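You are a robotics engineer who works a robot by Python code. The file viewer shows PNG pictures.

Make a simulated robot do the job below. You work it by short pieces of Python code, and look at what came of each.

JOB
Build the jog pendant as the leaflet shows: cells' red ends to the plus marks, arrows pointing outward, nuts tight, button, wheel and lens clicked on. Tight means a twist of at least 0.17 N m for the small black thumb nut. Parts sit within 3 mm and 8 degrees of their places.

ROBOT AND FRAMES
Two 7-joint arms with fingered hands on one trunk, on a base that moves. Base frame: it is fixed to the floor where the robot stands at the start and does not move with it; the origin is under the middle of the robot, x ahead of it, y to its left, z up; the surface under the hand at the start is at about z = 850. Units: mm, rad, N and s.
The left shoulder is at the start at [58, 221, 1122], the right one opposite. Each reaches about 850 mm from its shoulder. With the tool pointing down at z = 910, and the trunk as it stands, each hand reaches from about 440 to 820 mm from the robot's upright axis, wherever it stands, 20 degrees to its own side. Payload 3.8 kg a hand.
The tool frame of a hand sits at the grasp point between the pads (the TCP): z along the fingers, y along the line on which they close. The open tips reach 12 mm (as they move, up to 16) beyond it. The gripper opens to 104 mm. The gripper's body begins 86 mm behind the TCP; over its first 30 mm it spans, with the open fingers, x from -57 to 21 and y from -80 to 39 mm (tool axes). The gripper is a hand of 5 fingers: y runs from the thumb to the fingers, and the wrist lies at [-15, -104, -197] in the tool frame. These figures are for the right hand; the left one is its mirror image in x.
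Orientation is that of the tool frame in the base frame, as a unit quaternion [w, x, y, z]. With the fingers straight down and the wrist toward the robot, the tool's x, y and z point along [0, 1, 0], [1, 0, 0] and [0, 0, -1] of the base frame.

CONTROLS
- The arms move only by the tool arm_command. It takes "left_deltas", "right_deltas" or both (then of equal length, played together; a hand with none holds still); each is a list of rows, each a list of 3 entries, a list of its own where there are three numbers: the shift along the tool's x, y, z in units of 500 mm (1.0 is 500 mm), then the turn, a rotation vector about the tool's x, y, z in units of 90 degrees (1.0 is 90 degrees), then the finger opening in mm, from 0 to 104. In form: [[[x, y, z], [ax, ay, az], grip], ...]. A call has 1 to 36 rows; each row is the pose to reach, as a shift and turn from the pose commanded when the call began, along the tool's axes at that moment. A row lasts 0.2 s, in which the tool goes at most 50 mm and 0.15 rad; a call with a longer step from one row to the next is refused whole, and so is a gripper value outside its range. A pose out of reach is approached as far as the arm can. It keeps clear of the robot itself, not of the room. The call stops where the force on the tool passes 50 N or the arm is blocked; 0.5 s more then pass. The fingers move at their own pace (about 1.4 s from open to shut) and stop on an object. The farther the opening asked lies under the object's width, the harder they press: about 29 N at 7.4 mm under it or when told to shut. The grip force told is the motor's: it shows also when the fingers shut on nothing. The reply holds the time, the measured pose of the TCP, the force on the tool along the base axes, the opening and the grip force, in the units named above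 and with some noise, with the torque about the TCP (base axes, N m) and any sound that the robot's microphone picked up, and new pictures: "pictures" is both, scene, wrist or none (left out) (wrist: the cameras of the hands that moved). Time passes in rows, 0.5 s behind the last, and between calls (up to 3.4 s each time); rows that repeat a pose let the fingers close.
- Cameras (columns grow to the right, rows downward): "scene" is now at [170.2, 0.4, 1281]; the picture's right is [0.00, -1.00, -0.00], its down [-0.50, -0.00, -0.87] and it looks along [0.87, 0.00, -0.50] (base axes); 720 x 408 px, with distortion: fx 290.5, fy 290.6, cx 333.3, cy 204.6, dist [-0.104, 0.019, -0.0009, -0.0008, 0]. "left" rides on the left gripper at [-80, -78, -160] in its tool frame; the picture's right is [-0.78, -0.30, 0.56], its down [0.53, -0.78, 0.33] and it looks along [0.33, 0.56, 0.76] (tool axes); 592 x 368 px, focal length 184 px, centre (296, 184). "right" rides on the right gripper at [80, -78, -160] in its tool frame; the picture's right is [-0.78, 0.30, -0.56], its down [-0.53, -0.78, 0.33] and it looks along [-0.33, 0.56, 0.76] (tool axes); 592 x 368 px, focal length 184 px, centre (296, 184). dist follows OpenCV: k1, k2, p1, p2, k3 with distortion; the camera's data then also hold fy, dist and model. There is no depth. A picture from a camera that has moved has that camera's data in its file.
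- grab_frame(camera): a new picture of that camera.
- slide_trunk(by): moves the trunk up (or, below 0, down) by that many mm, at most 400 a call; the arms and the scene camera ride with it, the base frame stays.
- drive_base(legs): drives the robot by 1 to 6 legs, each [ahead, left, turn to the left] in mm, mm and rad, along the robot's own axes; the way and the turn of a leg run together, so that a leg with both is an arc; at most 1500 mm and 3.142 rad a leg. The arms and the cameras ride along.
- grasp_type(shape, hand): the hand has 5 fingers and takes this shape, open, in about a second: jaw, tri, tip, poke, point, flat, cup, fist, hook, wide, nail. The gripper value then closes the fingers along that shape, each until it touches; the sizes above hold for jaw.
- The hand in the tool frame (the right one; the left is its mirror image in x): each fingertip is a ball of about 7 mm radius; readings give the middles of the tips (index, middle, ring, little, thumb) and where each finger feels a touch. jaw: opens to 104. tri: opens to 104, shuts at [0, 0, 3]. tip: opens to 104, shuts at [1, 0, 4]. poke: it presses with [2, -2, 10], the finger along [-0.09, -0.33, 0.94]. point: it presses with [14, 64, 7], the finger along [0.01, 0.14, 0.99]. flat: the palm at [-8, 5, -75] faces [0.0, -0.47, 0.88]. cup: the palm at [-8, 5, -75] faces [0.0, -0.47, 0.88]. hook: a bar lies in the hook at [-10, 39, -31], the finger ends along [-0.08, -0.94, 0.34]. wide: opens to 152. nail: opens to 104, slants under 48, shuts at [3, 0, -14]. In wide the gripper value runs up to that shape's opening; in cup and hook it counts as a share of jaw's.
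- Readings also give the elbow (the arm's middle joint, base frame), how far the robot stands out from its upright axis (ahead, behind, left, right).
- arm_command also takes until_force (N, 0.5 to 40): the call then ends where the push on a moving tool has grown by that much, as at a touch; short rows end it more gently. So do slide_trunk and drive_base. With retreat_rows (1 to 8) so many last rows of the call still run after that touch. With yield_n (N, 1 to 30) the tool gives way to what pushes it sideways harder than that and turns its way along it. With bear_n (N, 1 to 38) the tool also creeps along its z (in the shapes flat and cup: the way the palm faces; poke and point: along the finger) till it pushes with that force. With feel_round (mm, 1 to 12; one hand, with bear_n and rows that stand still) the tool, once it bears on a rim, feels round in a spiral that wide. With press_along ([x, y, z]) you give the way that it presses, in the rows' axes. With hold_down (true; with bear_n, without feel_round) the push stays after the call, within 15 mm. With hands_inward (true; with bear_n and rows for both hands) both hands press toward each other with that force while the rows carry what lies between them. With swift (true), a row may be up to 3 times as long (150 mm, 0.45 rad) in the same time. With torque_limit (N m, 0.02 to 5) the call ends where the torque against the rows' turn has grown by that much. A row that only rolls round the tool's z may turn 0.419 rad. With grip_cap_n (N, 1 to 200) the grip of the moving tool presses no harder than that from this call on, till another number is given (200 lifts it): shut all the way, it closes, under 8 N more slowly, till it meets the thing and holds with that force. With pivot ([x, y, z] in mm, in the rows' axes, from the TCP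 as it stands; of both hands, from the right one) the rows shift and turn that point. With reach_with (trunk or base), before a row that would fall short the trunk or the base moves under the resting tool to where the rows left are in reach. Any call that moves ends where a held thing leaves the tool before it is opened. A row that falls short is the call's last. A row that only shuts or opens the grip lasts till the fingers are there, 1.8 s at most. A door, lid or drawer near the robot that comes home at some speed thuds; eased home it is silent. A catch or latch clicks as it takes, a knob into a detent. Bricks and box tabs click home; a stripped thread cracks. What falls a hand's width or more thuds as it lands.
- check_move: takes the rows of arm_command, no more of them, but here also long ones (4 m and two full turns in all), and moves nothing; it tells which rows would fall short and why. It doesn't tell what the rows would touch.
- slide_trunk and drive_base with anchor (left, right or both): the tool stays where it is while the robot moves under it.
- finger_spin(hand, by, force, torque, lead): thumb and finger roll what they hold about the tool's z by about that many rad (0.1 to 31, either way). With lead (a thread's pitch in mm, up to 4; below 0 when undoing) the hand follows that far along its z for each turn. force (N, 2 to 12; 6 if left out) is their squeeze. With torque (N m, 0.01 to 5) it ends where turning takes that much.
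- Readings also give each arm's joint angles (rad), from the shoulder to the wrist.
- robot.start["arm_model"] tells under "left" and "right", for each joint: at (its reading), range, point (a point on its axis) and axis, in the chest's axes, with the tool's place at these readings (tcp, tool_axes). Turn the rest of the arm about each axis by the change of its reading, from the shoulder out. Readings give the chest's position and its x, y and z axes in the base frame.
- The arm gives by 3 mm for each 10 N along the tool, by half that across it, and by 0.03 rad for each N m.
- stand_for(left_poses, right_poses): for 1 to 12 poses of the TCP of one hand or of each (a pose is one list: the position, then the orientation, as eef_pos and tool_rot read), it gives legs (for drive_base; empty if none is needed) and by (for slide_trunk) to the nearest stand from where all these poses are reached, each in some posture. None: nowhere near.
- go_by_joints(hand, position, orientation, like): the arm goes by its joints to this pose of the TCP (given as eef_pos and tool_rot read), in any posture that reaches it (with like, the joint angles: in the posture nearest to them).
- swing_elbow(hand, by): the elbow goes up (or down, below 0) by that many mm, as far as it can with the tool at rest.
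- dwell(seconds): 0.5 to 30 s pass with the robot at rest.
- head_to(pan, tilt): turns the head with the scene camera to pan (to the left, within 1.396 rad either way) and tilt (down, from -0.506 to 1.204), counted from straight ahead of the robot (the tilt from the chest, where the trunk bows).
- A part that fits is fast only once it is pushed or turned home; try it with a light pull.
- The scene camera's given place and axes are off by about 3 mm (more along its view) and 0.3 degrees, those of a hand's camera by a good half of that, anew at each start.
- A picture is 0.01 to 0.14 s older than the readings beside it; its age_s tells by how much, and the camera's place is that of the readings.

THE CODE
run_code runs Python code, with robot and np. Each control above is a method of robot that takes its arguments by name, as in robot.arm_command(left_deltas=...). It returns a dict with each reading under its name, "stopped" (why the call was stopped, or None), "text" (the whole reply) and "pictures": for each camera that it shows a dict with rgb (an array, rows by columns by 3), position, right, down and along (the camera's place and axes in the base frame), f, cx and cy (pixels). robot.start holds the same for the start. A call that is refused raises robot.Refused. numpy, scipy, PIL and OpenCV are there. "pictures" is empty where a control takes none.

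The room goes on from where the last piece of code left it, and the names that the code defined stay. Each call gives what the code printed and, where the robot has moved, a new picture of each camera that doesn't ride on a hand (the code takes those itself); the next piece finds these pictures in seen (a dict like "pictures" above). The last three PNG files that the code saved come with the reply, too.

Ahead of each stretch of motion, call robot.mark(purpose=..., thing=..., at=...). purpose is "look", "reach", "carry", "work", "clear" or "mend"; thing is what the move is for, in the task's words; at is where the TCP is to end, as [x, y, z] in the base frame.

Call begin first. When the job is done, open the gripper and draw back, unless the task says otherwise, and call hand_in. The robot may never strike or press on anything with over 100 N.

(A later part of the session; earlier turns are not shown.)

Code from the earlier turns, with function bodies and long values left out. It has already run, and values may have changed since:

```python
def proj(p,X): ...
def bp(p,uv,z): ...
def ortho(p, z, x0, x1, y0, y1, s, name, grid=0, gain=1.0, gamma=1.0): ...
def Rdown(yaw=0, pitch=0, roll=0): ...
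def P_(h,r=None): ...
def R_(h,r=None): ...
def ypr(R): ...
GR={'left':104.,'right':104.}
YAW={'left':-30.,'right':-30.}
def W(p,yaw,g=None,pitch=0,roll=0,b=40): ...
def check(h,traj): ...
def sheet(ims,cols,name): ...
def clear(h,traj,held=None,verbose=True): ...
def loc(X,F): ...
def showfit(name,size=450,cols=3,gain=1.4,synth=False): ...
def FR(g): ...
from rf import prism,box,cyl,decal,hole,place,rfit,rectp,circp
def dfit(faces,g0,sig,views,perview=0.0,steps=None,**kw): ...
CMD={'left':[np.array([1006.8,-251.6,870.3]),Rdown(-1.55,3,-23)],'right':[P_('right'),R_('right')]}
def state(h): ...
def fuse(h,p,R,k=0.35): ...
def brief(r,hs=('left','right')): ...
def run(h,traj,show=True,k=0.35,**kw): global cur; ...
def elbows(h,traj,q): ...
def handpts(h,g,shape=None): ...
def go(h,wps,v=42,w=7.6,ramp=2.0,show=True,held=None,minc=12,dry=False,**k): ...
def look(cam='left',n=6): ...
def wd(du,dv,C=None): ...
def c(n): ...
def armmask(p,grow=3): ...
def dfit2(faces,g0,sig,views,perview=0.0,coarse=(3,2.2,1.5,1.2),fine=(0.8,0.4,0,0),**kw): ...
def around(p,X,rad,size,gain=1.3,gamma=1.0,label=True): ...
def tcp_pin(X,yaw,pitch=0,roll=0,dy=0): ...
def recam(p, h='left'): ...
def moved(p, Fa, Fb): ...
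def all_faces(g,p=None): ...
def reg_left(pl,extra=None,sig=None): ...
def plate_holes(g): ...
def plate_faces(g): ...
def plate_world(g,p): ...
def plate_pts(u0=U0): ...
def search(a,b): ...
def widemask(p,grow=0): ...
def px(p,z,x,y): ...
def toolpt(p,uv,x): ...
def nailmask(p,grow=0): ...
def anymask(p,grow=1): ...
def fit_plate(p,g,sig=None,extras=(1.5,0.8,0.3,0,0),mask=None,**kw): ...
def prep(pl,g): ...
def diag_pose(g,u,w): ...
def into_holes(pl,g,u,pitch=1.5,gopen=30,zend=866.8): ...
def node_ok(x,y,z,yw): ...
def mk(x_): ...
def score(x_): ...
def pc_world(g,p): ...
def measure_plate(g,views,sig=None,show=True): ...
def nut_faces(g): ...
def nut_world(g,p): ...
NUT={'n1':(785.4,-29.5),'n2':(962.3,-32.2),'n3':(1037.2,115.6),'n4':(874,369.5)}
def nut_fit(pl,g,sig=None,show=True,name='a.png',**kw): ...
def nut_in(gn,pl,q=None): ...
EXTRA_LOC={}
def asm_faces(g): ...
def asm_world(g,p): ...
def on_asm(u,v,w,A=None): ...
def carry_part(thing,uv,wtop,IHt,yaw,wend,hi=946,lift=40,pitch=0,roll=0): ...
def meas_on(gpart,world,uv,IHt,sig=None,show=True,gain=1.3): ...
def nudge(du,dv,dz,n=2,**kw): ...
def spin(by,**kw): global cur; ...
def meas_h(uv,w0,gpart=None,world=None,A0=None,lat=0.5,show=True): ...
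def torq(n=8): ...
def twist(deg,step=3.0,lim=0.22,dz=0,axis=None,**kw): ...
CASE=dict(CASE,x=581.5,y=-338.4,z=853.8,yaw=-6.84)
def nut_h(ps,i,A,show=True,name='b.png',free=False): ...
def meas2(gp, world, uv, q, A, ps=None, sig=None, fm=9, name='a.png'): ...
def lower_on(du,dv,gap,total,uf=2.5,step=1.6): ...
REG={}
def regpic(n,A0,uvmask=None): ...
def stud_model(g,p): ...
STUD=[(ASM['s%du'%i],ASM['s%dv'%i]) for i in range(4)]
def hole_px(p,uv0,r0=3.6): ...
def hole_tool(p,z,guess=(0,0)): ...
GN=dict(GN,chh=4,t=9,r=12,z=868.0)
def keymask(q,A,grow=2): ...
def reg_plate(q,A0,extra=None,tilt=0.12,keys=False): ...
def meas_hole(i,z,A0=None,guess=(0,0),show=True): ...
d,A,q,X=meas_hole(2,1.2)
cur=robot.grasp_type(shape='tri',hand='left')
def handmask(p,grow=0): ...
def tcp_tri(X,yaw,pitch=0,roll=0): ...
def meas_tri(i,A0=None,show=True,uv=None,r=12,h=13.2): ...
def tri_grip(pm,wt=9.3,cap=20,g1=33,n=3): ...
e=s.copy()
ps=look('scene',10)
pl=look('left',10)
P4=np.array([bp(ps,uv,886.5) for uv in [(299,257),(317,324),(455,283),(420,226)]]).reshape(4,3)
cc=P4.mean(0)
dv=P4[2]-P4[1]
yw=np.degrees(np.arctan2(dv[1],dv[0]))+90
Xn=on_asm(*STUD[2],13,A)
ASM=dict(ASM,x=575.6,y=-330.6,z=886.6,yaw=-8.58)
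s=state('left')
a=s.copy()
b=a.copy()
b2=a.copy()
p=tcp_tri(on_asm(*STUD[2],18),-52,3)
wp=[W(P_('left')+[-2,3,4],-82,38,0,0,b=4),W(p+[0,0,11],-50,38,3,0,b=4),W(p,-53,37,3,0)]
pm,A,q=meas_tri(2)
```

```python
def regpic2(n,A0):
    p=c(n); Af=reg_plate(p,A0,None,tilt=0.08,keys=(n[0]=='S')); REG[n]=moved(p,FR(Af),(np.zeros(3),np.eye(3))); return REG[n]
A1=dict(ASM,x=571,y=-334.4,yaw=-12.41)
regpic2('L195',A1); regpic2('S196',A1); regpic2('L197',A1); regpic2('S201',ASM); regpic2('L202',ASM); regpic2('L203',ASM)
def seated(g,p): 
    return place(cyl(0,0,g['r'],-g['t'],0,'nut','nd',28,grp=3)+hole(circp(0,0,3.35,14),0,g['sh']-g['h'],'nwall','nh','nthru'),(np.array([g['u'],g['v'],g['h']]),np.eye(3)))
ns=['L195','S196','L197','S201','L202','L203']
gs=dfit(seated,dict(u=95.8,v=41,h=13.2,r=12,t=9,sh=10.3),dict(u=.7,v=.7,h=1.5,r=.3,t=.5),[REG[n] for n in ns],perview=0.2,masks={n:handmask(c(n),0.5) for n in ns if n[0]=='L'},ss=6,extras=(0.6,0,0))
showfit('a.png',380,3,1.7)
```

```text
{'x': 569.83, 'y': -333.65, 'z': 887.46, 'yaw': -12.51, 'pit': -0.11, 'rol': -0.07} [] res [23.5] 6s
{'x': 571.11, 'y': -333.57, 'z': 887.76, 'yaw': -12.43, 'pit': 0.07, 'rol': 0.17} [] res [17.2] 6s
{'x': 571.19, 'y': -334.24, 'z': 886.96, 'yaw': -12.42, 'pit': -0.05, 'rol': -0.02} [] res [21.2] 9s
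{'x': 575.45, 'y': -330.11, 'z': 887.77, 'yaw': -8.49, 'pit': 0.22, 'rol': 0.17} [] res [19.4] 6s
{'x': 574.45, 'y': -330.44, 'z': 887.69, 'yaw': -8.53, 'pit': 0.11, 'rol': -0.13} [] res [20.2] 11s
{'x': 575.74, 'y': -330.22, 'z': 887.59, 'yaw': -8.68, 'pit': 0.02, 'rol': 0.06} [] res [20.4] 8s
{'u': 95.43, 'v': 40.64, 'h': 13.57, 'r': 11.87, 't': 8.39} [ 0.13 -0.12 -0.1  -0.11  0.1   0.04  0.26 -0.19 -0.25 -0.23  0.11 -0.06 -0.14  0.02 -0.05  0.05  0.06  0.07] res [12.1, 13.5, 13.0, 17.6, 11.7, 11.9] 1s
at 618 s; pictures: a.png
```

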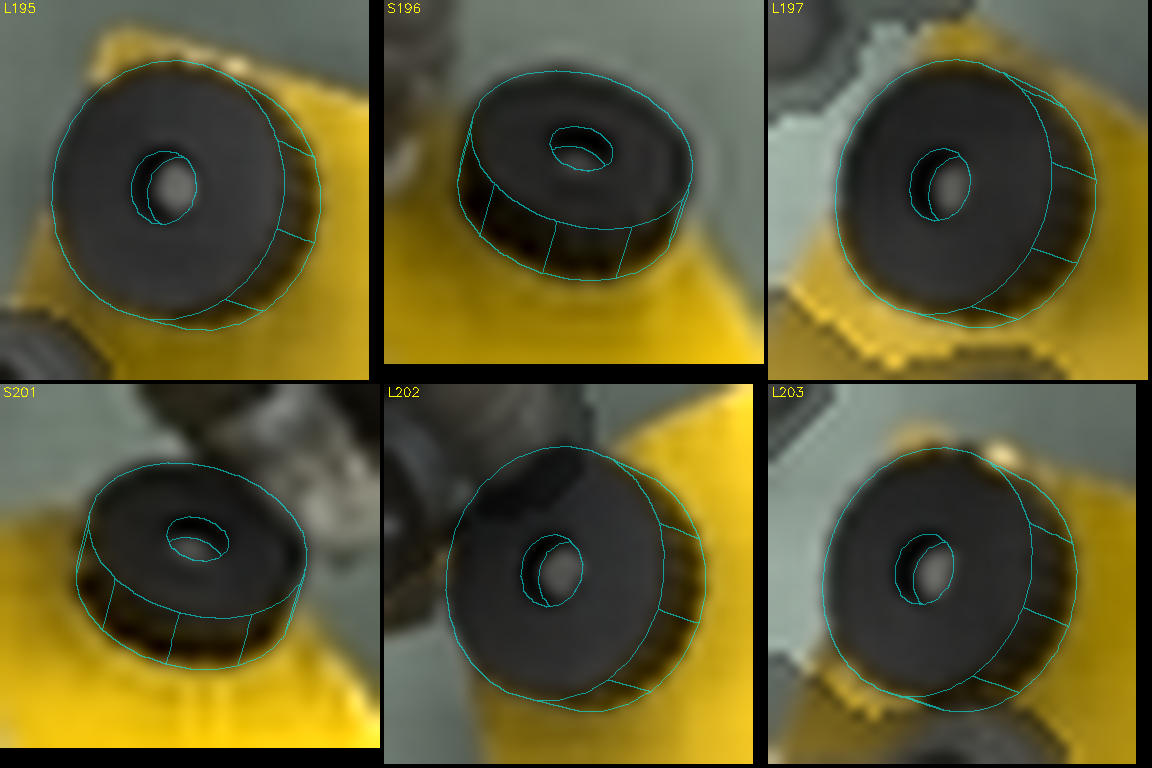

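```python
TRI=np.array([0.0,0.1,3.6])
def brisk(deg,step=11,lim=0.22,gopen=32,first=0.5):
    global cur
    y0=ypr(R_('left'))[0]; angs=[]; a=0
    while a<deg-1e-6:
        a=min(deg,a+(step*first if not angs else step)); angs.append(a)
    rows=[[[0,0,0],[0,0,a/90],0] for a in angs]+[[[0,0,0],[0,0,angs[-1]/90],gopen]]
    r=robot.arm_command(left_deltas=rows,torque_limit=lim); r1=r; cur=r
    if r['stopped']:
        r=robot.arm_command(left_deltas=[[[0,0,0],[0,0,0],gopen]]); cur=r
    GR['left']=float(gopen); y1=ypr(R_('left'))[0]; YAW['left']+=((y1-y0+180)%360-180); fuse('left',P_('left'),R_('left'),1.0)
    brief(r1,('left',)); print('tips',[r1['left_fingertips'][k] for k in (0,1,4)],'turned',round((y0-y1+180)%360-180,1))
    if r is not r1: brief(r,('left',))
    return r1
def tri_down(pm,wt=9.5,dyaw=-5,g1=32):
    s=state('left'); X=s[:3]+Rdown(*s[3:6])@TRI; X[:2]+=wd(-pm[0],-pm[1]); X[2]-=pm[2]-wt
    e=np.r_[tcp_tri(X,s[3]+dyaw),s[3]+dyaw,0,0,g1]; m=e.copy(); m[2]=(s[2]+e[2])/2; m[3]=s[3]+dyaw/2; m[6]=(s[6]+g1)/2
    return run('left',np.array([m,e]),k=0.15)
pm=loc(q['tcp']+q['Rt']@TRI,FR(A))-[95.6,40.8,0]; print(pm)
robot.mark(purpose='work',thing='far right thumb nut, tighten it',at=tcp_tri(on_asm(*STUD[2],9.5),-58).round(1).tolist())
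r=tri_down(pm)
pm,A,q=meas_tri(2,uv=(95.6,40.8))
```

```text
[ 1.44  1.41 17.61]
t=618.6 stop=None
 left: p=[602.7, -429.7, 900.9] ypr=[-58.3, -0.2, 0.2] F=[0.7, -0.2, -0.2] T=[-0.01, 0.0, 0.01] w=29.7 gf=0.0 elbow=[631.9, -18.9, 1035.7]
{'x': 575.32, 'y': -330.33, 'z': 886.56, 'yaw': -8.52, 'pit': 0.02, 'rol': 0.2} [] res [21.9] 12s
grip centre rel. post [-0.87  0.37  9.73] tips [[-7.6, 22.8, 4.4], [9.2, 22.8, 3.6], [0.5, -22.5, 3.3]]
at 619 s; pictures: scene, a.png
```

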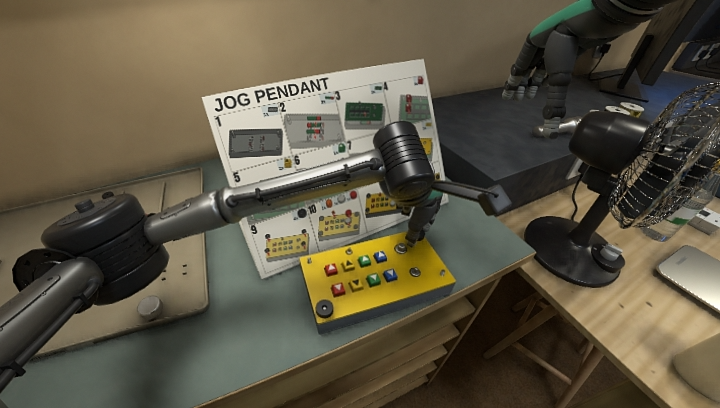

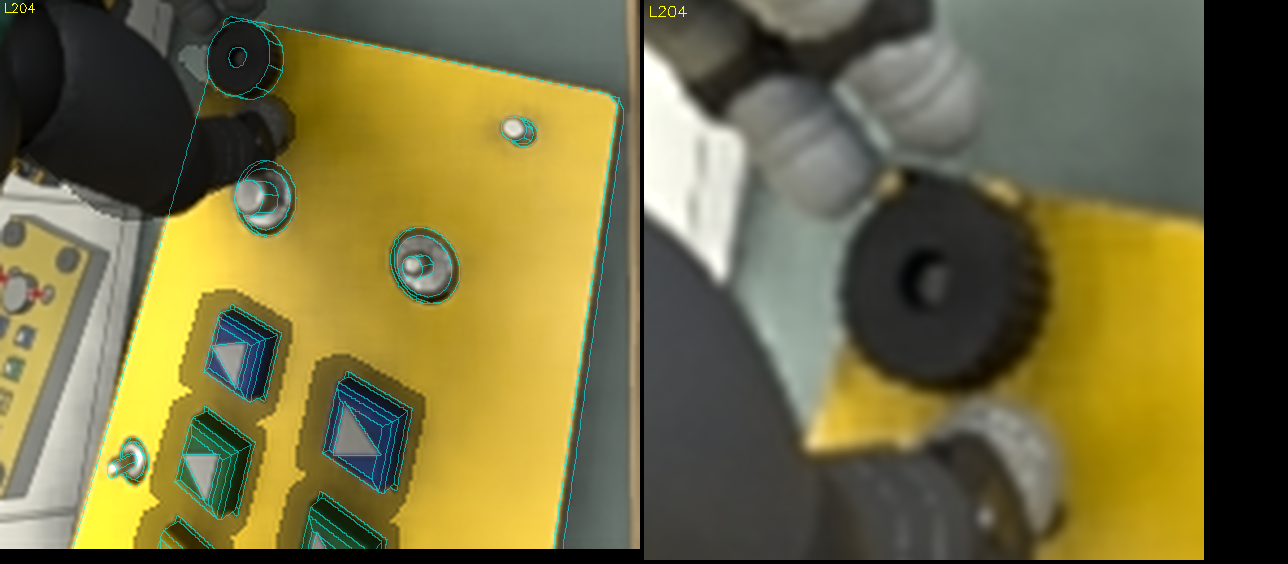

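```python
def close_on(pm,cap=20,n=3):
    s=state('left'); e=s.copy(); e[:2]+=wd(-pm[0],-pm[1]); e[6]=0
    r=run('left',np.array([e]*n),grip_cap_n=cap,k=0.15); print('tips',[cur['left_fingertips'][k] for k in (0,1,4)]); return r
r=close_on(pm*0.9,cap=20,n=4)
r1=brisk(48)
pm,A,q=meas_tri(2,uv=(95.6,40.8))
```

```text
t=620.3 stop=None
 left: p=[599.8, -431.3, 899.9] ypr=[-58.1, -0.2, 0.2] F=[0.1, 0.3, -1.1] T=[0.01, -0.01, 0.0] w=15.8 gf=17.4 elbow=[630.0, -16.0, 1038.8]
 EXTRA: left_mean force: [-0.37, 0.52, -0.26] | left_touch: [[-6.6, 10.0, 4.1], [6.7, 10.7, 3.2], -, -, [-0.3, -11.9, 2.9]] | right_mean force: [-0.31, -0.02, 0.41]
tips [[-9.4, 14.4, 3.6], [7.8, 15.1, 4.2], [0.2, -16.7, 3.1]]
t=622.3 stop=stopped in row 6 (left hand): the torque grew by the amount asked; the commanded pose is now the measured one
 left: p=[600.6, -433.1, 898.7] ypr=[-104.5, 0.1, 0.0] F=[-1.1, 0.2, -0.1] T=[0.01, -0.03, 0.02] w=17.8 gf=0.0 elbow=[635.6, -10.4, 1039.3]
 EXTRA: left_touch: [-, [6.1, 9.9, 2.7], -, -, [-4.5, -12.0, 3.3]] | stopped in row 6 (left hand): the torque grew by the amount asked; the commanded pose is now the measured one
tips [[-10.0, 14.7, 3.5], [9.1, 15.1, 3.0], [-9.2, -17.6, 2.2]] turned 46.5
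t=623.1 stop=None
 left: p=[600.8, -433.0, 898.4] ypr=[-104.6, 0.1, 0.0] F=[-0.3, 0.2, -0.7] T=[0.02, 0.01, -0.02] w=32.6 gf=0.1 elbow=[635.2, -13.6, 1041.7]
 EXTRA: left_mean force: [-0.34, 0.25, 0.07] | left_touch: [-, -, -, -, [-3.7, -28.0, 11.7]] | right_mean force: [0.13, -0.43, 0.03]
{'x': 575.34, 'y': -331.25, 'z': 886.77, 'yaw': -8.58, 'pit': -0.07, 'rol': -0.09} [] res [18.1] 20s
grip centre rel. post [ 0.95 -0.4   8.54] tips [[-9.1, 23.4, 4.1], [8.0, 22.2, 3.3], [0.4, -25.3, 3.1]]
at 623 s; pictures: scene, a.png
```

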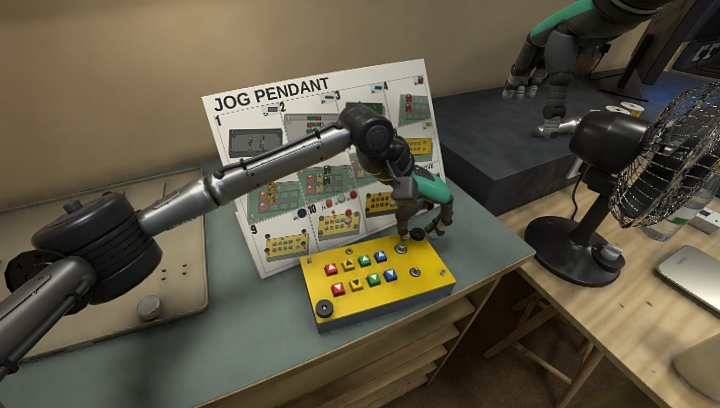

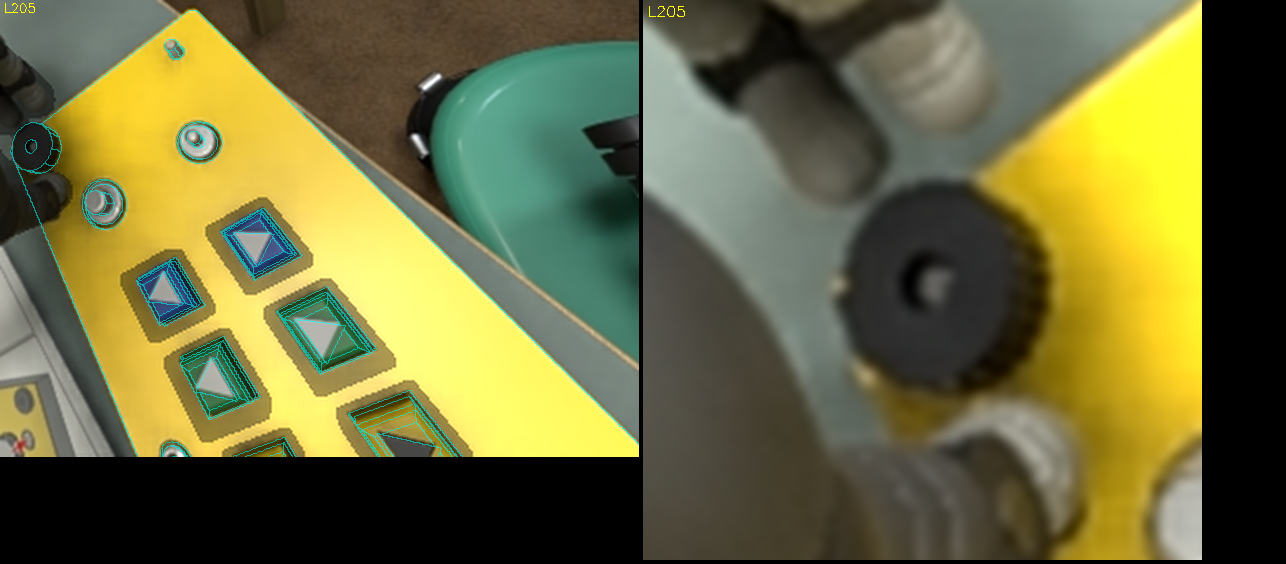

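```python
ASM=dict(ASM,x=575.4,y=-330.7,yaw=-8.56); CASE.update(x=575.4,y=-330.7,yaw=-8.56)
for k_,i in (('s0',0),('s2',2)): EXTRA_LOC[k_]=place(nut_faces(dict(GN,t=8.6,chh=4.8)),(np.array([*STUD[i],13.4]),np.eye(3)))
def hop_to(uv,yaw,g,w=18,hi=38,v=42,tri=True):
    s=state('left'); f=tcp_tri if tri else tcp_pin; p=f(on_asm(*uv,w),yaw); zt=ASM['z']+hi+3.6
    wp=[W([s[0],s[1],zt-4],s[3],None,s[4],s[5],b=8),W([*(s[:2]+p[:2])/2,zt+6],(s[3]+yaw+4)/2,g,b=60),W([p[0],p[1],zt-4],yaw+3,g,b=9),W(p,yaw,g)]
    return go('left',wp,v=v)
robot.mark(purpose='reach',thing='near left thumb nut',at=tcp_tri(on_asm(*STUD[0],9.8),-110).round(1).tolist())
r=hop_to(STUD[0],-106,34,w=20)
pm,A,q=meas_tri(0)
```

```text
t=625.2 stop=None
 left: p=[543.9, -229.4, 912.2] ypr=[-105.9, -0.3, -0.3] F=[-0.8, 0.1, -0.4] T=[0.01, 0.0, 0.0] w=32.6 gf=0.0 elbow=[632.9, 187.5, 1043.2]
{'x': 575.94, 'y': -330.15, 'z': 887.13, 'yaw': -8.59, 'pit': -0.01, 'rol': 0.06} [] res [23.3] 10s
grip centre rel. post [ 0.83 -0.39 20.77] tips [[-9.1, 23.7, 4.3], [8.5, 24.7, 3.5], [-0.5, -24.9, 3.3]]
at 625 s; pictures: scene, a.png
```

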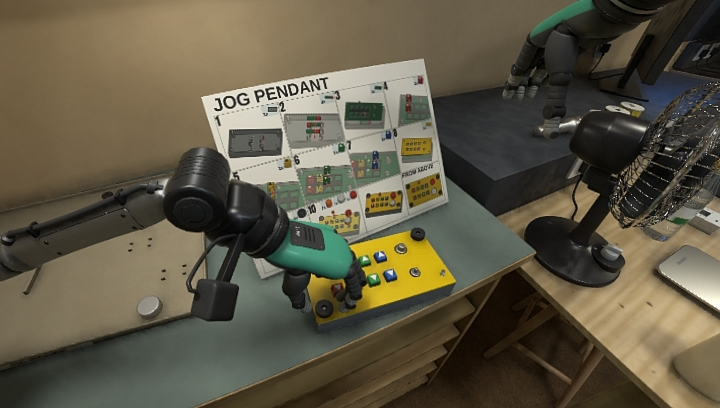

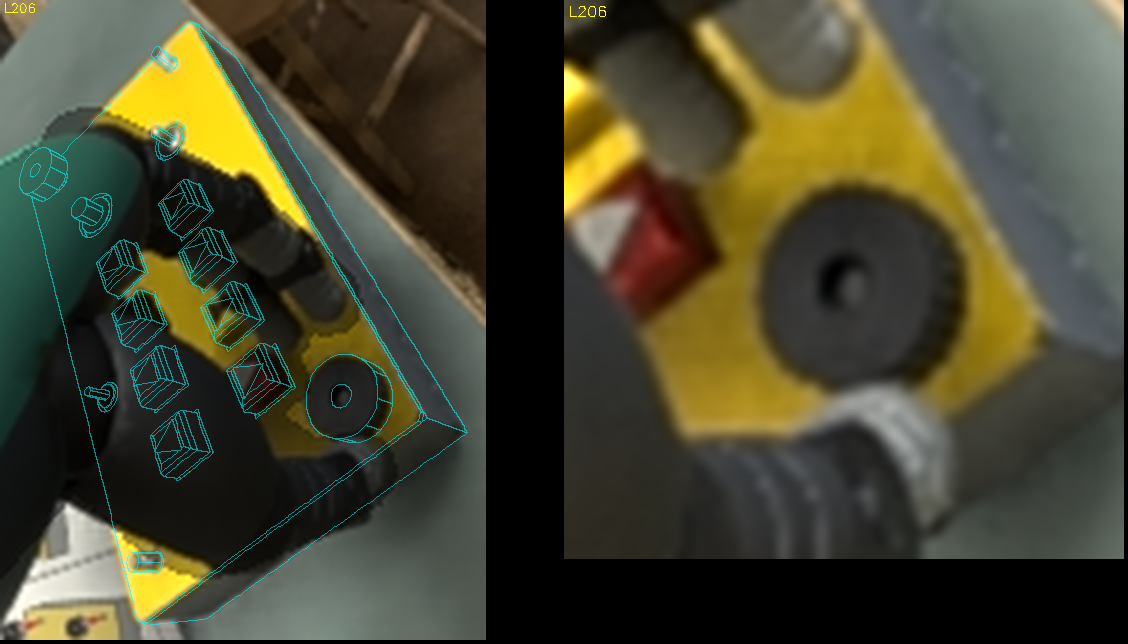

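```python
s=state('left'); tr=np.array([np.r_[s[:2],900.7,y_,0,0,20] for y_ in np.linspace(-110,-162,8)]); print(check('left',tr)); o=clear('left',tr); print(elbows('left',tr,cur['left_joint angles'])[:,:3].round(0)[[0,-1]])
assert o[:,:2].min()>15
robot.mark(purpose='work',thing='near left thumb nut, tighten it',at=tcp_tri(on_asm(*STUD[0],10.5),-110).round(1).tolist())
r=tri_down(pm,wt=10.6,dyaw=-4)
pm,A,q=meas_tri(0)
```

```text
every row is in reach
min clear: leaf-hand, leaf-arm, backwall, leftwall, table, [ikerr max], held: leaf, wall, table [ 81.  84. 399. 232.  40.   0.] ikmax 0.0 argmin [7 7 7 0 0 0] n 8 elbow end [ 646.  111. 1030.]
[[ 630.  186. 1039.]
 [ 646.  111. 1030.]]
t=626.1 stop=None
 left: p=[544.6, -227.0, 901.2] ypr=[-109.8, -0.4, 0.1] F=[0.9, 0.2, -0.1] T=[-0.01, -0.02, 0.01] w=32.1 gf=0.0 elbow=[631.8, 189.8, 1040.4]
{'x': 575.37, 'y': -330.45, 'z': 887.77, 'yaw': -8.67, 'pit': -0.01, 'rol': 0.0} [] res [24.5] 11s
grip centre rel. post [-1.3   0.22  9.53] tips [[-9.0, 22.7, 3.9], [8.5, 24.7, 3.5], [-0.5, -24.9, 3.3]]
at 626 s; pictures: scene, a.png
```

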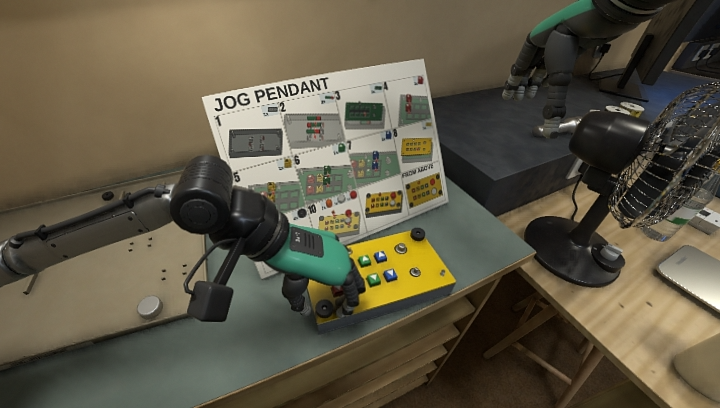

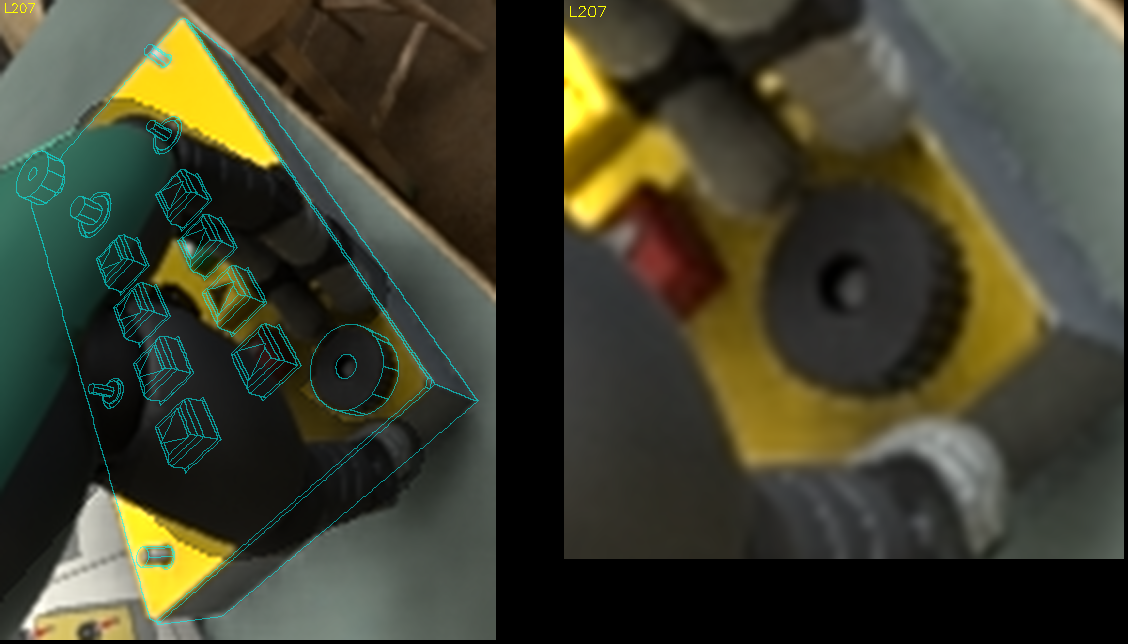

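```python
r=close_on(pm*0.8,cap=20,n=4)
r1=brisk(50,gopen=31)
pm,A,q=meas_tri(0)
```

```text
t=627.3 stop=None
 left: p=[543.9, -228.1, 900.9] ypr=[-109.8, -0.4, 0.1] F=[-1.1, -0.6, 0.3] T=[-0.04, 0.02, -0.01] w=16.4 gf=20.6 elbow=[630.4, 185.6, 1038.9]
 EXTRA: left_mean force: [-0.21, -0.88, 0.01] | left_touch: [[-7.8, 9.4, 4.5], [7.8, 10.6, 3.9], -, -, [-0.2, -12.6, 1.5]] | right_mean force: [-0.01, 0.19, 0.13]
tips [[-8.9, 14.7, 3.8], [8.9, 14.5, 3.9], [-0.2, -17.2, 1.7]]
t=629.3 stop=stopped in row 6 (left hand): the torque grew by the amount asked; the commanded pose is now the measured one
 left: p=[543.4, -228.3, 901.4] ypr=[-155.9, 0.2, 0.4] F=[-1.2, 2.2, -0.7] T=[-0.05, 0.03, 0.23] w=13.6 gf=19.9 elbow=[643.8, 123.3, 1028.6]
 EXTRA: left_touch: [[-7.1, 8.1, 3.4], [7.1, 10.5, 3.7], -, -, [-3.5, -12.1, 3.0]] | stopped in row 6 (left hand): the torque grew by the amount asked; the commanded pose is now the measured one
tips [[-9.7, 12.7, 3.7], [9.1, 12.9, 4.9], [-5.5, -16.0, 2.6]] turned 46.4
t=630.8 stop=None
 left: p=[543.4, -229.1, 900.3] ypr=[-156.2, 0.2, 0.4] F=[0.1, -1.0, 0.6] T=[-0.01, 0.01, -0.01] w=31.8 gf=0.2 elbow=[644.7, 122.4, 1031.2]
 EXTRA: left_mean force: [-0.41, 0.26, 0.09] | right_mean force: [-0.12, 0.07, 0.26]
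{'x': 575.16, 'y': -330.38, 'z': 886.33, 'yaw': -8.87, 'pit': -0.05, 'rol': 0.06} [] res [18.0] 11s
grip centre rel. post [ 0.18 -0.83 10.59] tips [[-9.7, 22.7, 4.2], [8.9, 22.2, 3.9], [0.2, -24.7, 2.6]]
at 631 s; pictures: scene, a.png
```

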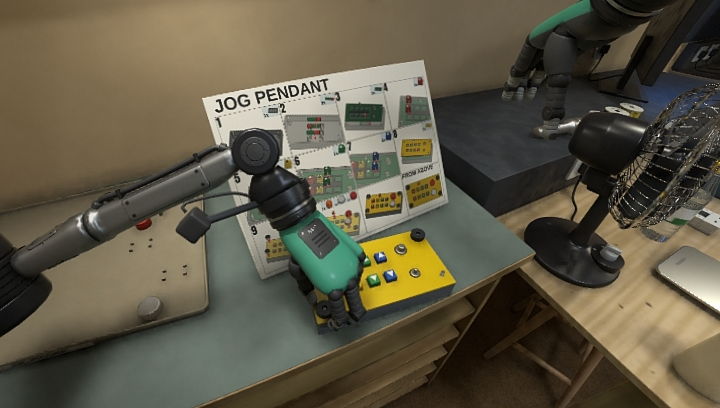

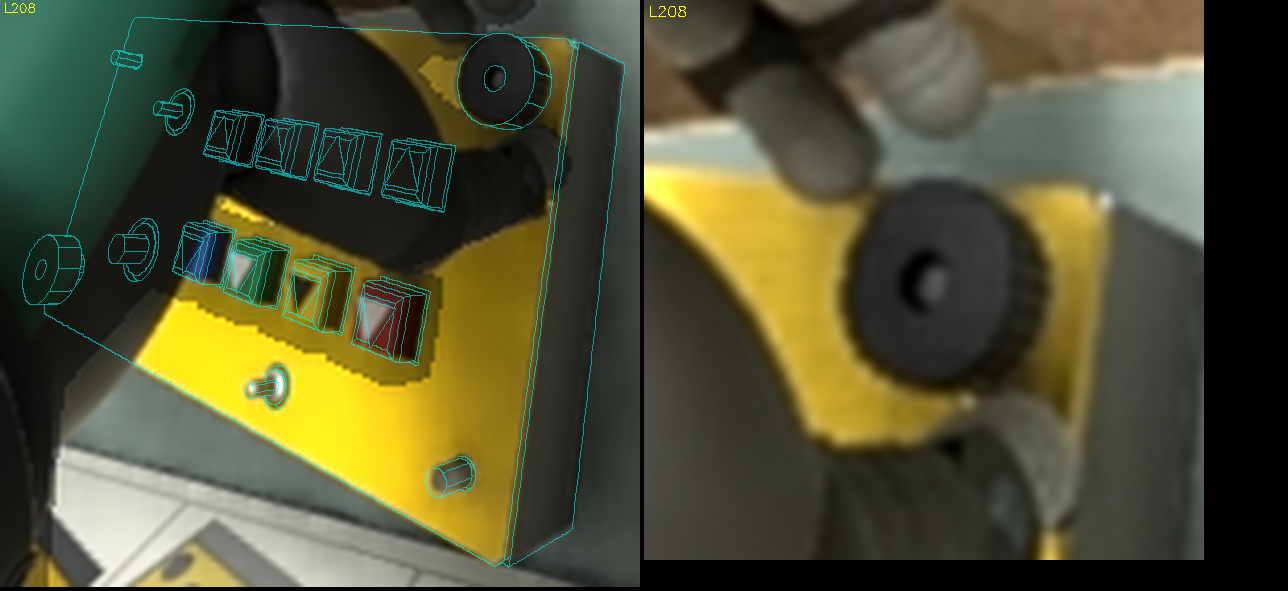

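```python
ASM=dict(ASM,x=575.3,y=-330.5,yaw=-8.7); CASE.update(x=575.3,y=-330.5,yaw=-8.7)
s=state('left'); robot.mark(purpose='clear',thing='near left thumb nut',at=(s[:3]+[0,0,32]).round(1).tolist())
r=go('left',[W(s[:3]+[0,0,16],s[3],None,0,0,b=8),W(s[:3]+[6,8,34],s[3]+8,60,0,0)],v=30,show=False)
cur=robot.grasp_type(shape='tip',hand='left'); GR['left']=104.0
yaw=-42
p=tcp_pin([*NUT['n3'],876.5],yaw)
robot.mark(purpose='reach',thing='third black thumb nut',at=tcp_pin([*NUT['n3'],864.3],yaw).round(1).tolist())
s=state('left'); f=lambda k:s[3]+(yaw-s[3])*k
wp=[W([600,-170,946],f(0.15),70,b=50),W([700,-60,948],f(0.4),36,b=70),W([900,70,940],f(0.82),35,b=80),W(p+[0,0,26],f(0.99),35,b=22),W(p,yaw,35)]
r=go('left',wp)
pl=look('left',8); q=recam(pl)
def nut_by_hole(q,xy,ztop=868.0):
    pc=c(q['name']); uv=hole_px(pc,np.array(proj(q,np.array([*xy,ztop]))).ravel()); X=np.array(bp(q,uv,ztop)).ravel(); print('nut at',X.round(2),'in tool',(q['Rt'].T@(X-q['tcp'])).round(2)); return X
X=nut_by_hole(q,NUT['n3'])
gn,_=nut_fit(pl,dict(GN,x=X[0],y=X[1]),sig=dict(x=2,y=2,z=0.3))
sheet([around(q,X,55,800,1.8)],1,'b.png')
```

```text
clear leaf-hand,leaf-arm,back,left [ 38.  93.   4. 105.] held [] elbow zmin 1044.0 end [ 641.  182. 1080.] rows 18 
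Traceback (most recent call last):
  File "code282", line 11, in <module>
    r=go('left',wp)
  File "code69", line 16, in go
    if m[:4].min()<minc or (held is not None and m[6]<minc) or E[:,2].min()<955: raise RuntimeError('too close')
                                                                                 ^^^^^^^^^^^^^^^^^^^^^^^^^^^^^^^
RuntimeError: too close
at 633 s; pictures: scene
```

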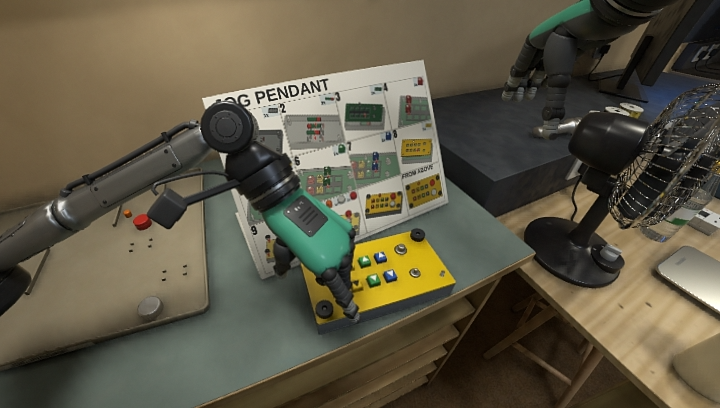

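```python
ims=[ortho(c(n),855,1000,1090,70,160,5,None,grid=10,gain=1.7) for n in ('L129','L127','L155')]; sheet(ims,3,'a.png')
for yw in (-60,-42,-25,-10,0,15,25,35,45):
    tr=np.array([np.r_[tcp_pin([*NUT['n3'],864.3],yw),yw,0,0,33]])
    H,Hr=handpts('left',33); Hw=tr[0,:3]+H@Rdown(yw).T; k=np.argmax(Hw[:,0]+Hr); print(yw,(1101+(Hw[k,1]+140)*0.0275-Hw[k,0]-Hr[k]).round(0),H[k].round(0),Hr[k])
```

```text
-60 3.0 [ 45.  30. -80.] 14.0
-42 5.0 [ 45.  30. -80.] 14.0
-25 11.0 [ 45.  30. -80.] 14.0
-10 21.0 [ 45.  30. -80.] 14.0
0 28.0 [ 45.  30. -80.] 14.0
15 28.0 [ -6.  32. -50.] 11.0
25 28.0 [ -8.  28. -85.] 14.0
35 30.0 [ -8.  28. -85.] 14.0
45 32.0 [ -8.  28. -85.] 14.0
at 633 s; pictures: a.png
```

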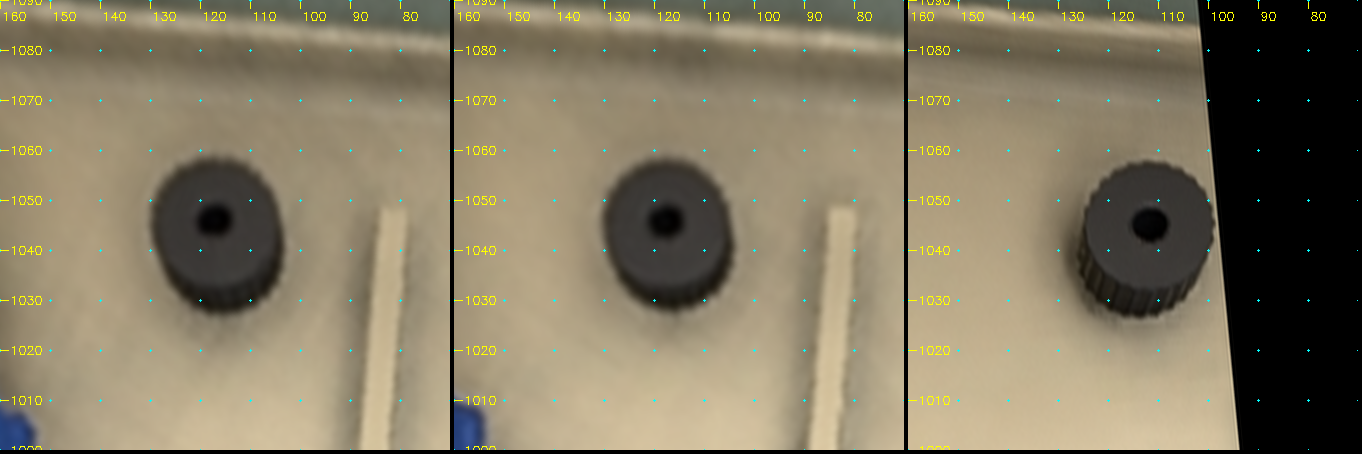

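```python
yaw=-6
p=tcp_pin([*NUT['n3'],877.5],yaw)
robot.mark(purpose='reach',thing='third black thumb nut',at=tcp_pin([*NUT['n3'],864.3],yaw).round(1).tolist())
s=state('left'); f=lambda k:s[3]+(yaw-s[3])*k
wp=[W([600,-170,946],f(0.13),70,b=50),W([700,-60,948],f(0.38),36,b=70),W([900,70,940],f(0.85),33,b=80),W(p+[-3,0,26],f(0.995),33,b=22),W(p,yaw,33)]
r=go('left',wp)
pl=look('left',8); q=recam(pl)
def nut_by_hole(q,xy,ztop=868.0):
    pc=c(q['name']); uv=hole_px(pc,np.array(proj(q,np.array([*xy,ztop]))).ravel()); X=np.array(bp(q,uv,ztop)).ravel(); print('nut at',X.round(2),'in tool',(q['Rt'].T@(X-q['tcp'])).round(2)); return X
X=nut_by_hole(q,NUT['n3'])
gn,_=nut_fit(pl,dict(GN,x=X[0],y=X[1]),sig=dict(x=2,y=2,z=0.3))
sheet([around(q,X,55,800,1.8)],1,'b.png')
```

```text
t=637.8 stop=None
 left: p=[1037.8, 115.3, 882.5] ypr=[-6.2, -0.2, -0.0] F=[0.3, 0.2, -0.1] T=[0.01, -0.04, -0.04] w=34.9 gf=0.1 elbow=[619.3, 223.9, 1067.5]
nut at [1035.44  114.44  868.  ] in tool [-1.51 -2.19 14.28]
{'x': 1035.73, 'y': 114.64, 'z': 867.89} [] res [5.1] 0s
at 638 s; pictures: scene, a.png, b.png
```

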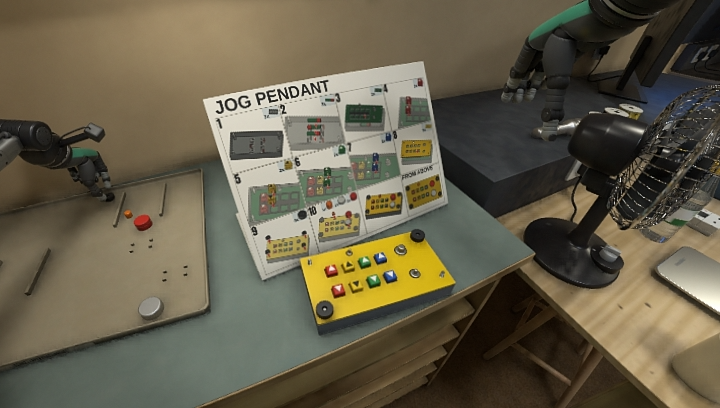

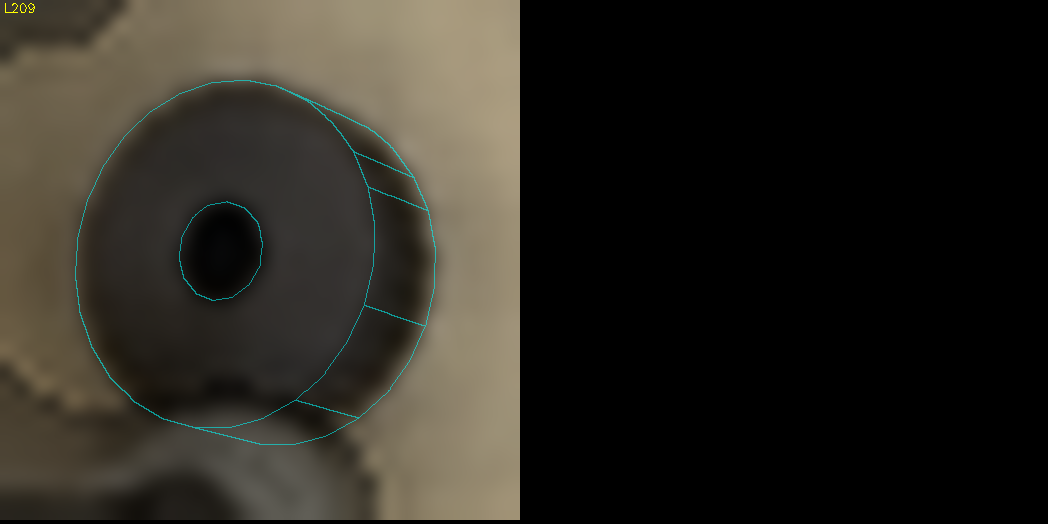

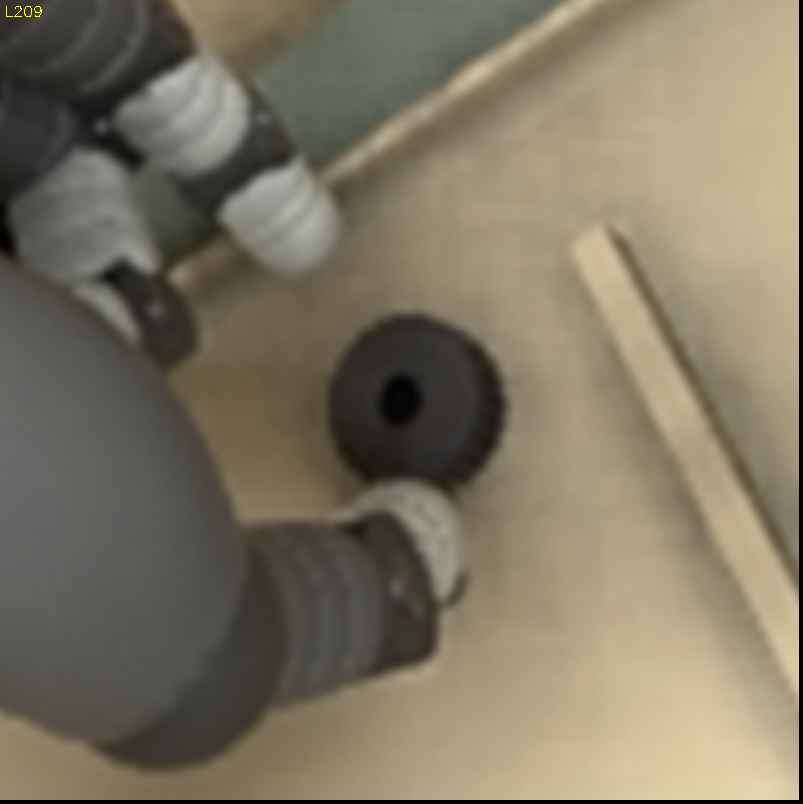

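```python
def nut_down(X,q,yaw,g=32,zball=864.3):
    s=state('left'); p=tcp_pin([X[0],X[1],zball],yaw)+CMD['left'][0]-q['tcp']; e=np.r_[p,yaw,0,0,g]
    tr=[]
    for kk,kz in ((0.6,0.3),(1,0.72),(1,1)): t=s+(e-s)*kk; t[2]=s[2]+(e[2]-s[2])*kz; tr.append(t)
    return run('left',np.array(tr),k=0.25)
def nut_close(xy,cap=8,ztop=867.8):
    pl=look('left',8); q=recam(pl); X=nut_by_hole(q,xy,ztop); a=q['Rt'].T@(X-q['tcp'])
    s=state('left'); e=s.copy(); dl=np.array([a[0]+0.2,0.5*(a[1]+0.4),0])*0.85
    if abs(dl[0])<0.45: dl[:]=0
    e[:3]+=q['Rt']@dl; e[6]=0
    if a[2]>0.7: e[2]-=a[2]-0.2
    r=run('left',np.array([e]*3),grip_cap_n=cap,k=0.25)
    pl=look('left',8); q=recam(pl); z=q['tcp'][2]-ztop; Xh,uv=hole_tool(pl,z); tch=cur['left_touch']
    print('hole in tool',Xh.round(2),'touchmid',((np.array(tch[0])+tch[4])/2).round(1),'tipmid',((np.array(cur['left_fingertips'][0])+cur['left_fingertips'][4])/2).round(1)); return Xh
r=nut_down(X+[0.3,0.2,0],q,yaw,g=33)
IHn=nut_close(X[:2])
```

```text
t=639.0 stop=None
 left: p=[1035.7, 114.3, 867.7] ypr=[-6.3, -0.0, 0.0] F=[-0.1, 0.1, -0.2] T=[0.02, -0.01, 0.01] w=34.9 gf=0.1 elbow=[616.0, 222.5, 1063.7]
nut at [1035.89  114.28  867.8 ] in tool [-0.35  0.26  0.19]
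t=640.9 stop=None
 left: p=[1035.8, 114.3, 867.8] ypr=[-6.3, -0.0, 0.0] F=[0.1, -0.2, -0.3] T=[0.03, -0.01, -0.04] w=21.6 gf=7.5 elbow=[616.0, 222.5, 1063.7]
 EXTRA: left_mean force: [-0.15, -0.18, 0.08] | left_touch: [[-0.2, 12.1, 4.3], -, -, -, [-1.5, -12.7, 3.0]] | right_mean force: [0.11, 0.02, -0.2]
hole in tool [-0.25 -0.04  0.29] touchmid [-0.8 -0.3  3.6] tipmid [-0.6 -1.   3.2]
at 641 s; pictures: scene
```

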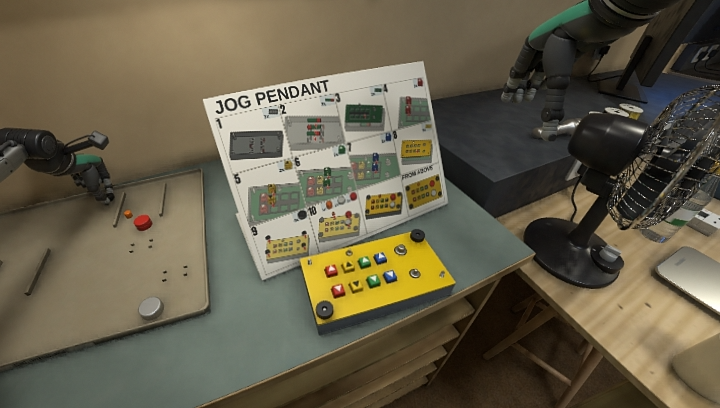

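```python
IHn=np.array([-0.35,-0.15,0.0]); a=np.array([-40,0,0.]); t=on_asm(*STUD[1],27.5)-Rdown(*a)@IHn
robot.mark(purpose='carry',thing='black thumb nut onto the far left stud',at=(t-[0,0,11]).round(1).tolist())
s=state('left'); f=lambda k:s[3]+(a[0]-s[3])*k
wp=[W(s[:3]+[-4,0,40],s[3],None,b=20),W([800,0,950],f(0.3),None,b=60),W([700,-68,946],f(0.55),None,b=60),W([618,-180,944],f(0.9),None,b=45),W(t+[-2,3,20],f(0.99),None,b=15),W(t,a[0],None)]
r=go('left',wp)
d,A,q,X=meas_hole(1,0.0)
```

```text
t=644.8 stop=None
 left: p=[636.4, -243.7, 914.0] ypr=[-39.9, -0.1, 0.0] F=[-0.4, -0.4, -0.2] T=[0.05, 0.01, 0.01] w=21.2 gf=7.5 elbow=[639.0, 146.1, 1028.3]
 EXTRA: left_touch: [[-0.2, 11.4, 3.8], -, -, -, [-0.9, -12.8, 3.6]]
{'x': 575.46, 'y': -330.15, 'z': 887.09, 'yaw': -8.62, 'pit': 0.09, 'rol': 0.04} [] res [23.9] 27s
hole in tool [-0.55  0.07 -0.  ] touchmid [-0.6 -0.7  3.7] | nut top rel. stud [ 1.21  0.73 26.49] bottom above tip 3.2 | if on axis [ 1.31  0.33 27.07] | pinch mid [ 0.96  0.8  22.79]
at 645 s; pictures: scene, a.png
```

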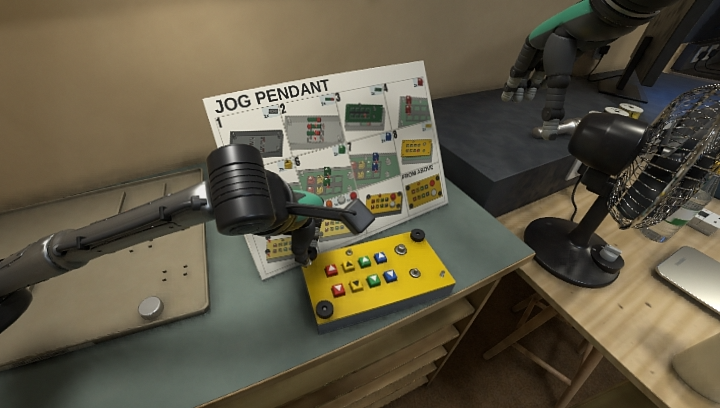

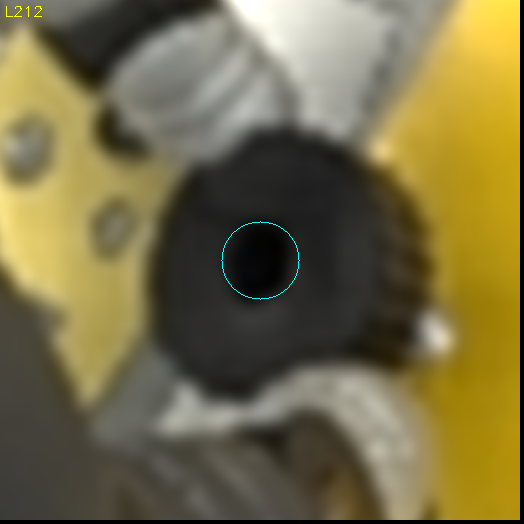

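```python
r=nudge(-1.15,-0.55,-1.6,until_force=3)
d,A,q,X=meas_hole(1,-0.3,A)
```

```text
t=645.4 stop=None
 left: p=[635.2, -241.8, 911.8] ypr=[-39.9, -0.1, 0.0] F=[0.1, -0.2, -0.1] T=[0.0, 0.0, -0.02] w=21.2 gf=7.9 elbow=[637.1, 146.6, 1029.2]
 EXTRA: left_touch: [[-0.1, 12.3, 3.7], -, -, -, [-0.5, -13.0, 2.5]]
{'x': 575.53, 'y': -330.26, 'z': 887.04, 'yaw': -8.65, 'pit': -0.05, 'rol': -0.03} [] res [22.9] 36s
hole in tool [-0.76 -0.04 -0.3 ] touchmid [-0.3 -0.3  3.1] | nut top rel. stud [-0.37 -0.25 25.59] bottom above tip 2.3 | if on axis [-0.4  -0.1  25.38] | pinch mid [-0.74  0.02 21.59]
at 645 s; pictures: scene, a.png
```

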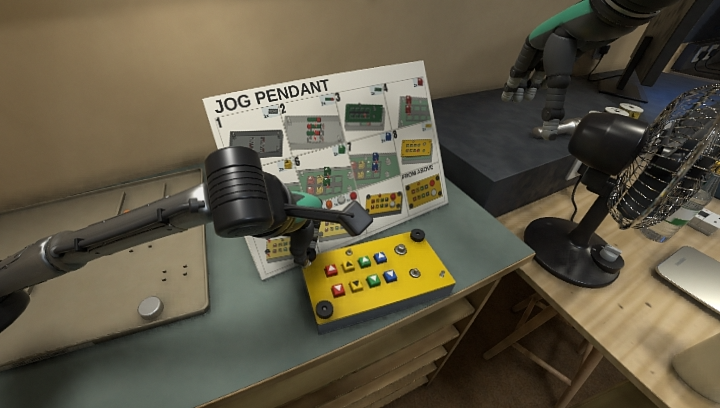

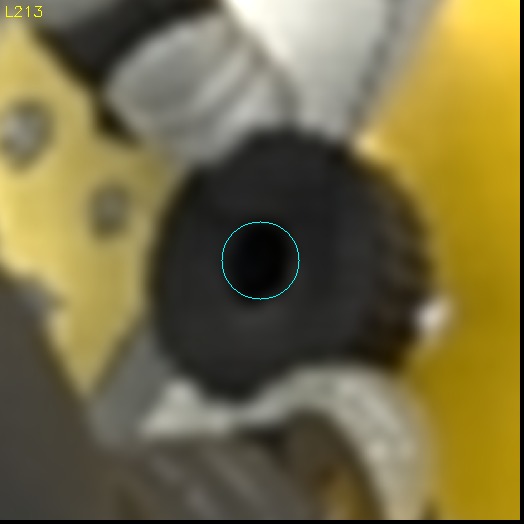

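```python
r=lower_on(0.3,0.2,2.3,9.0)
d,A,q,X=meas_hole(1,-0.3,A)
```

```text
t=647.5 stop=None
 left: p=[635.9, -243.3, 902.4] ypr=[-39.9, -0.1, 0.0] F=[-1.0, 0.7, -0.1] T=[0.01, -0.02, 0.0] w=21.4 gf=7.8 elbow=[638.3, 148.2, 1023.9]
 EXTRA: left_touch: [[-0.3, 10.7, 3.4], -, -, -, [-0.2, -12.8, 2.9]]
{'x': 575.54, 'y': -330.58, 'z': 886.67, 'yaw': -8.76, 'pit': -0.03, 'rol': -0.02} [] res [24.4] 30s
hole in tool [-0.99 -0.26 -0.3 ] touchmid [-0.2 -1.1  3.2] | nut top rel. stud [ 0.19 -0.12 16.94] bottom above tip -6.4 | if on axis [ 0.15  0.04 16.71] | pinch mid [-0.26  0.47 12.94]
at 648 s; pictures: scene, a.png
```

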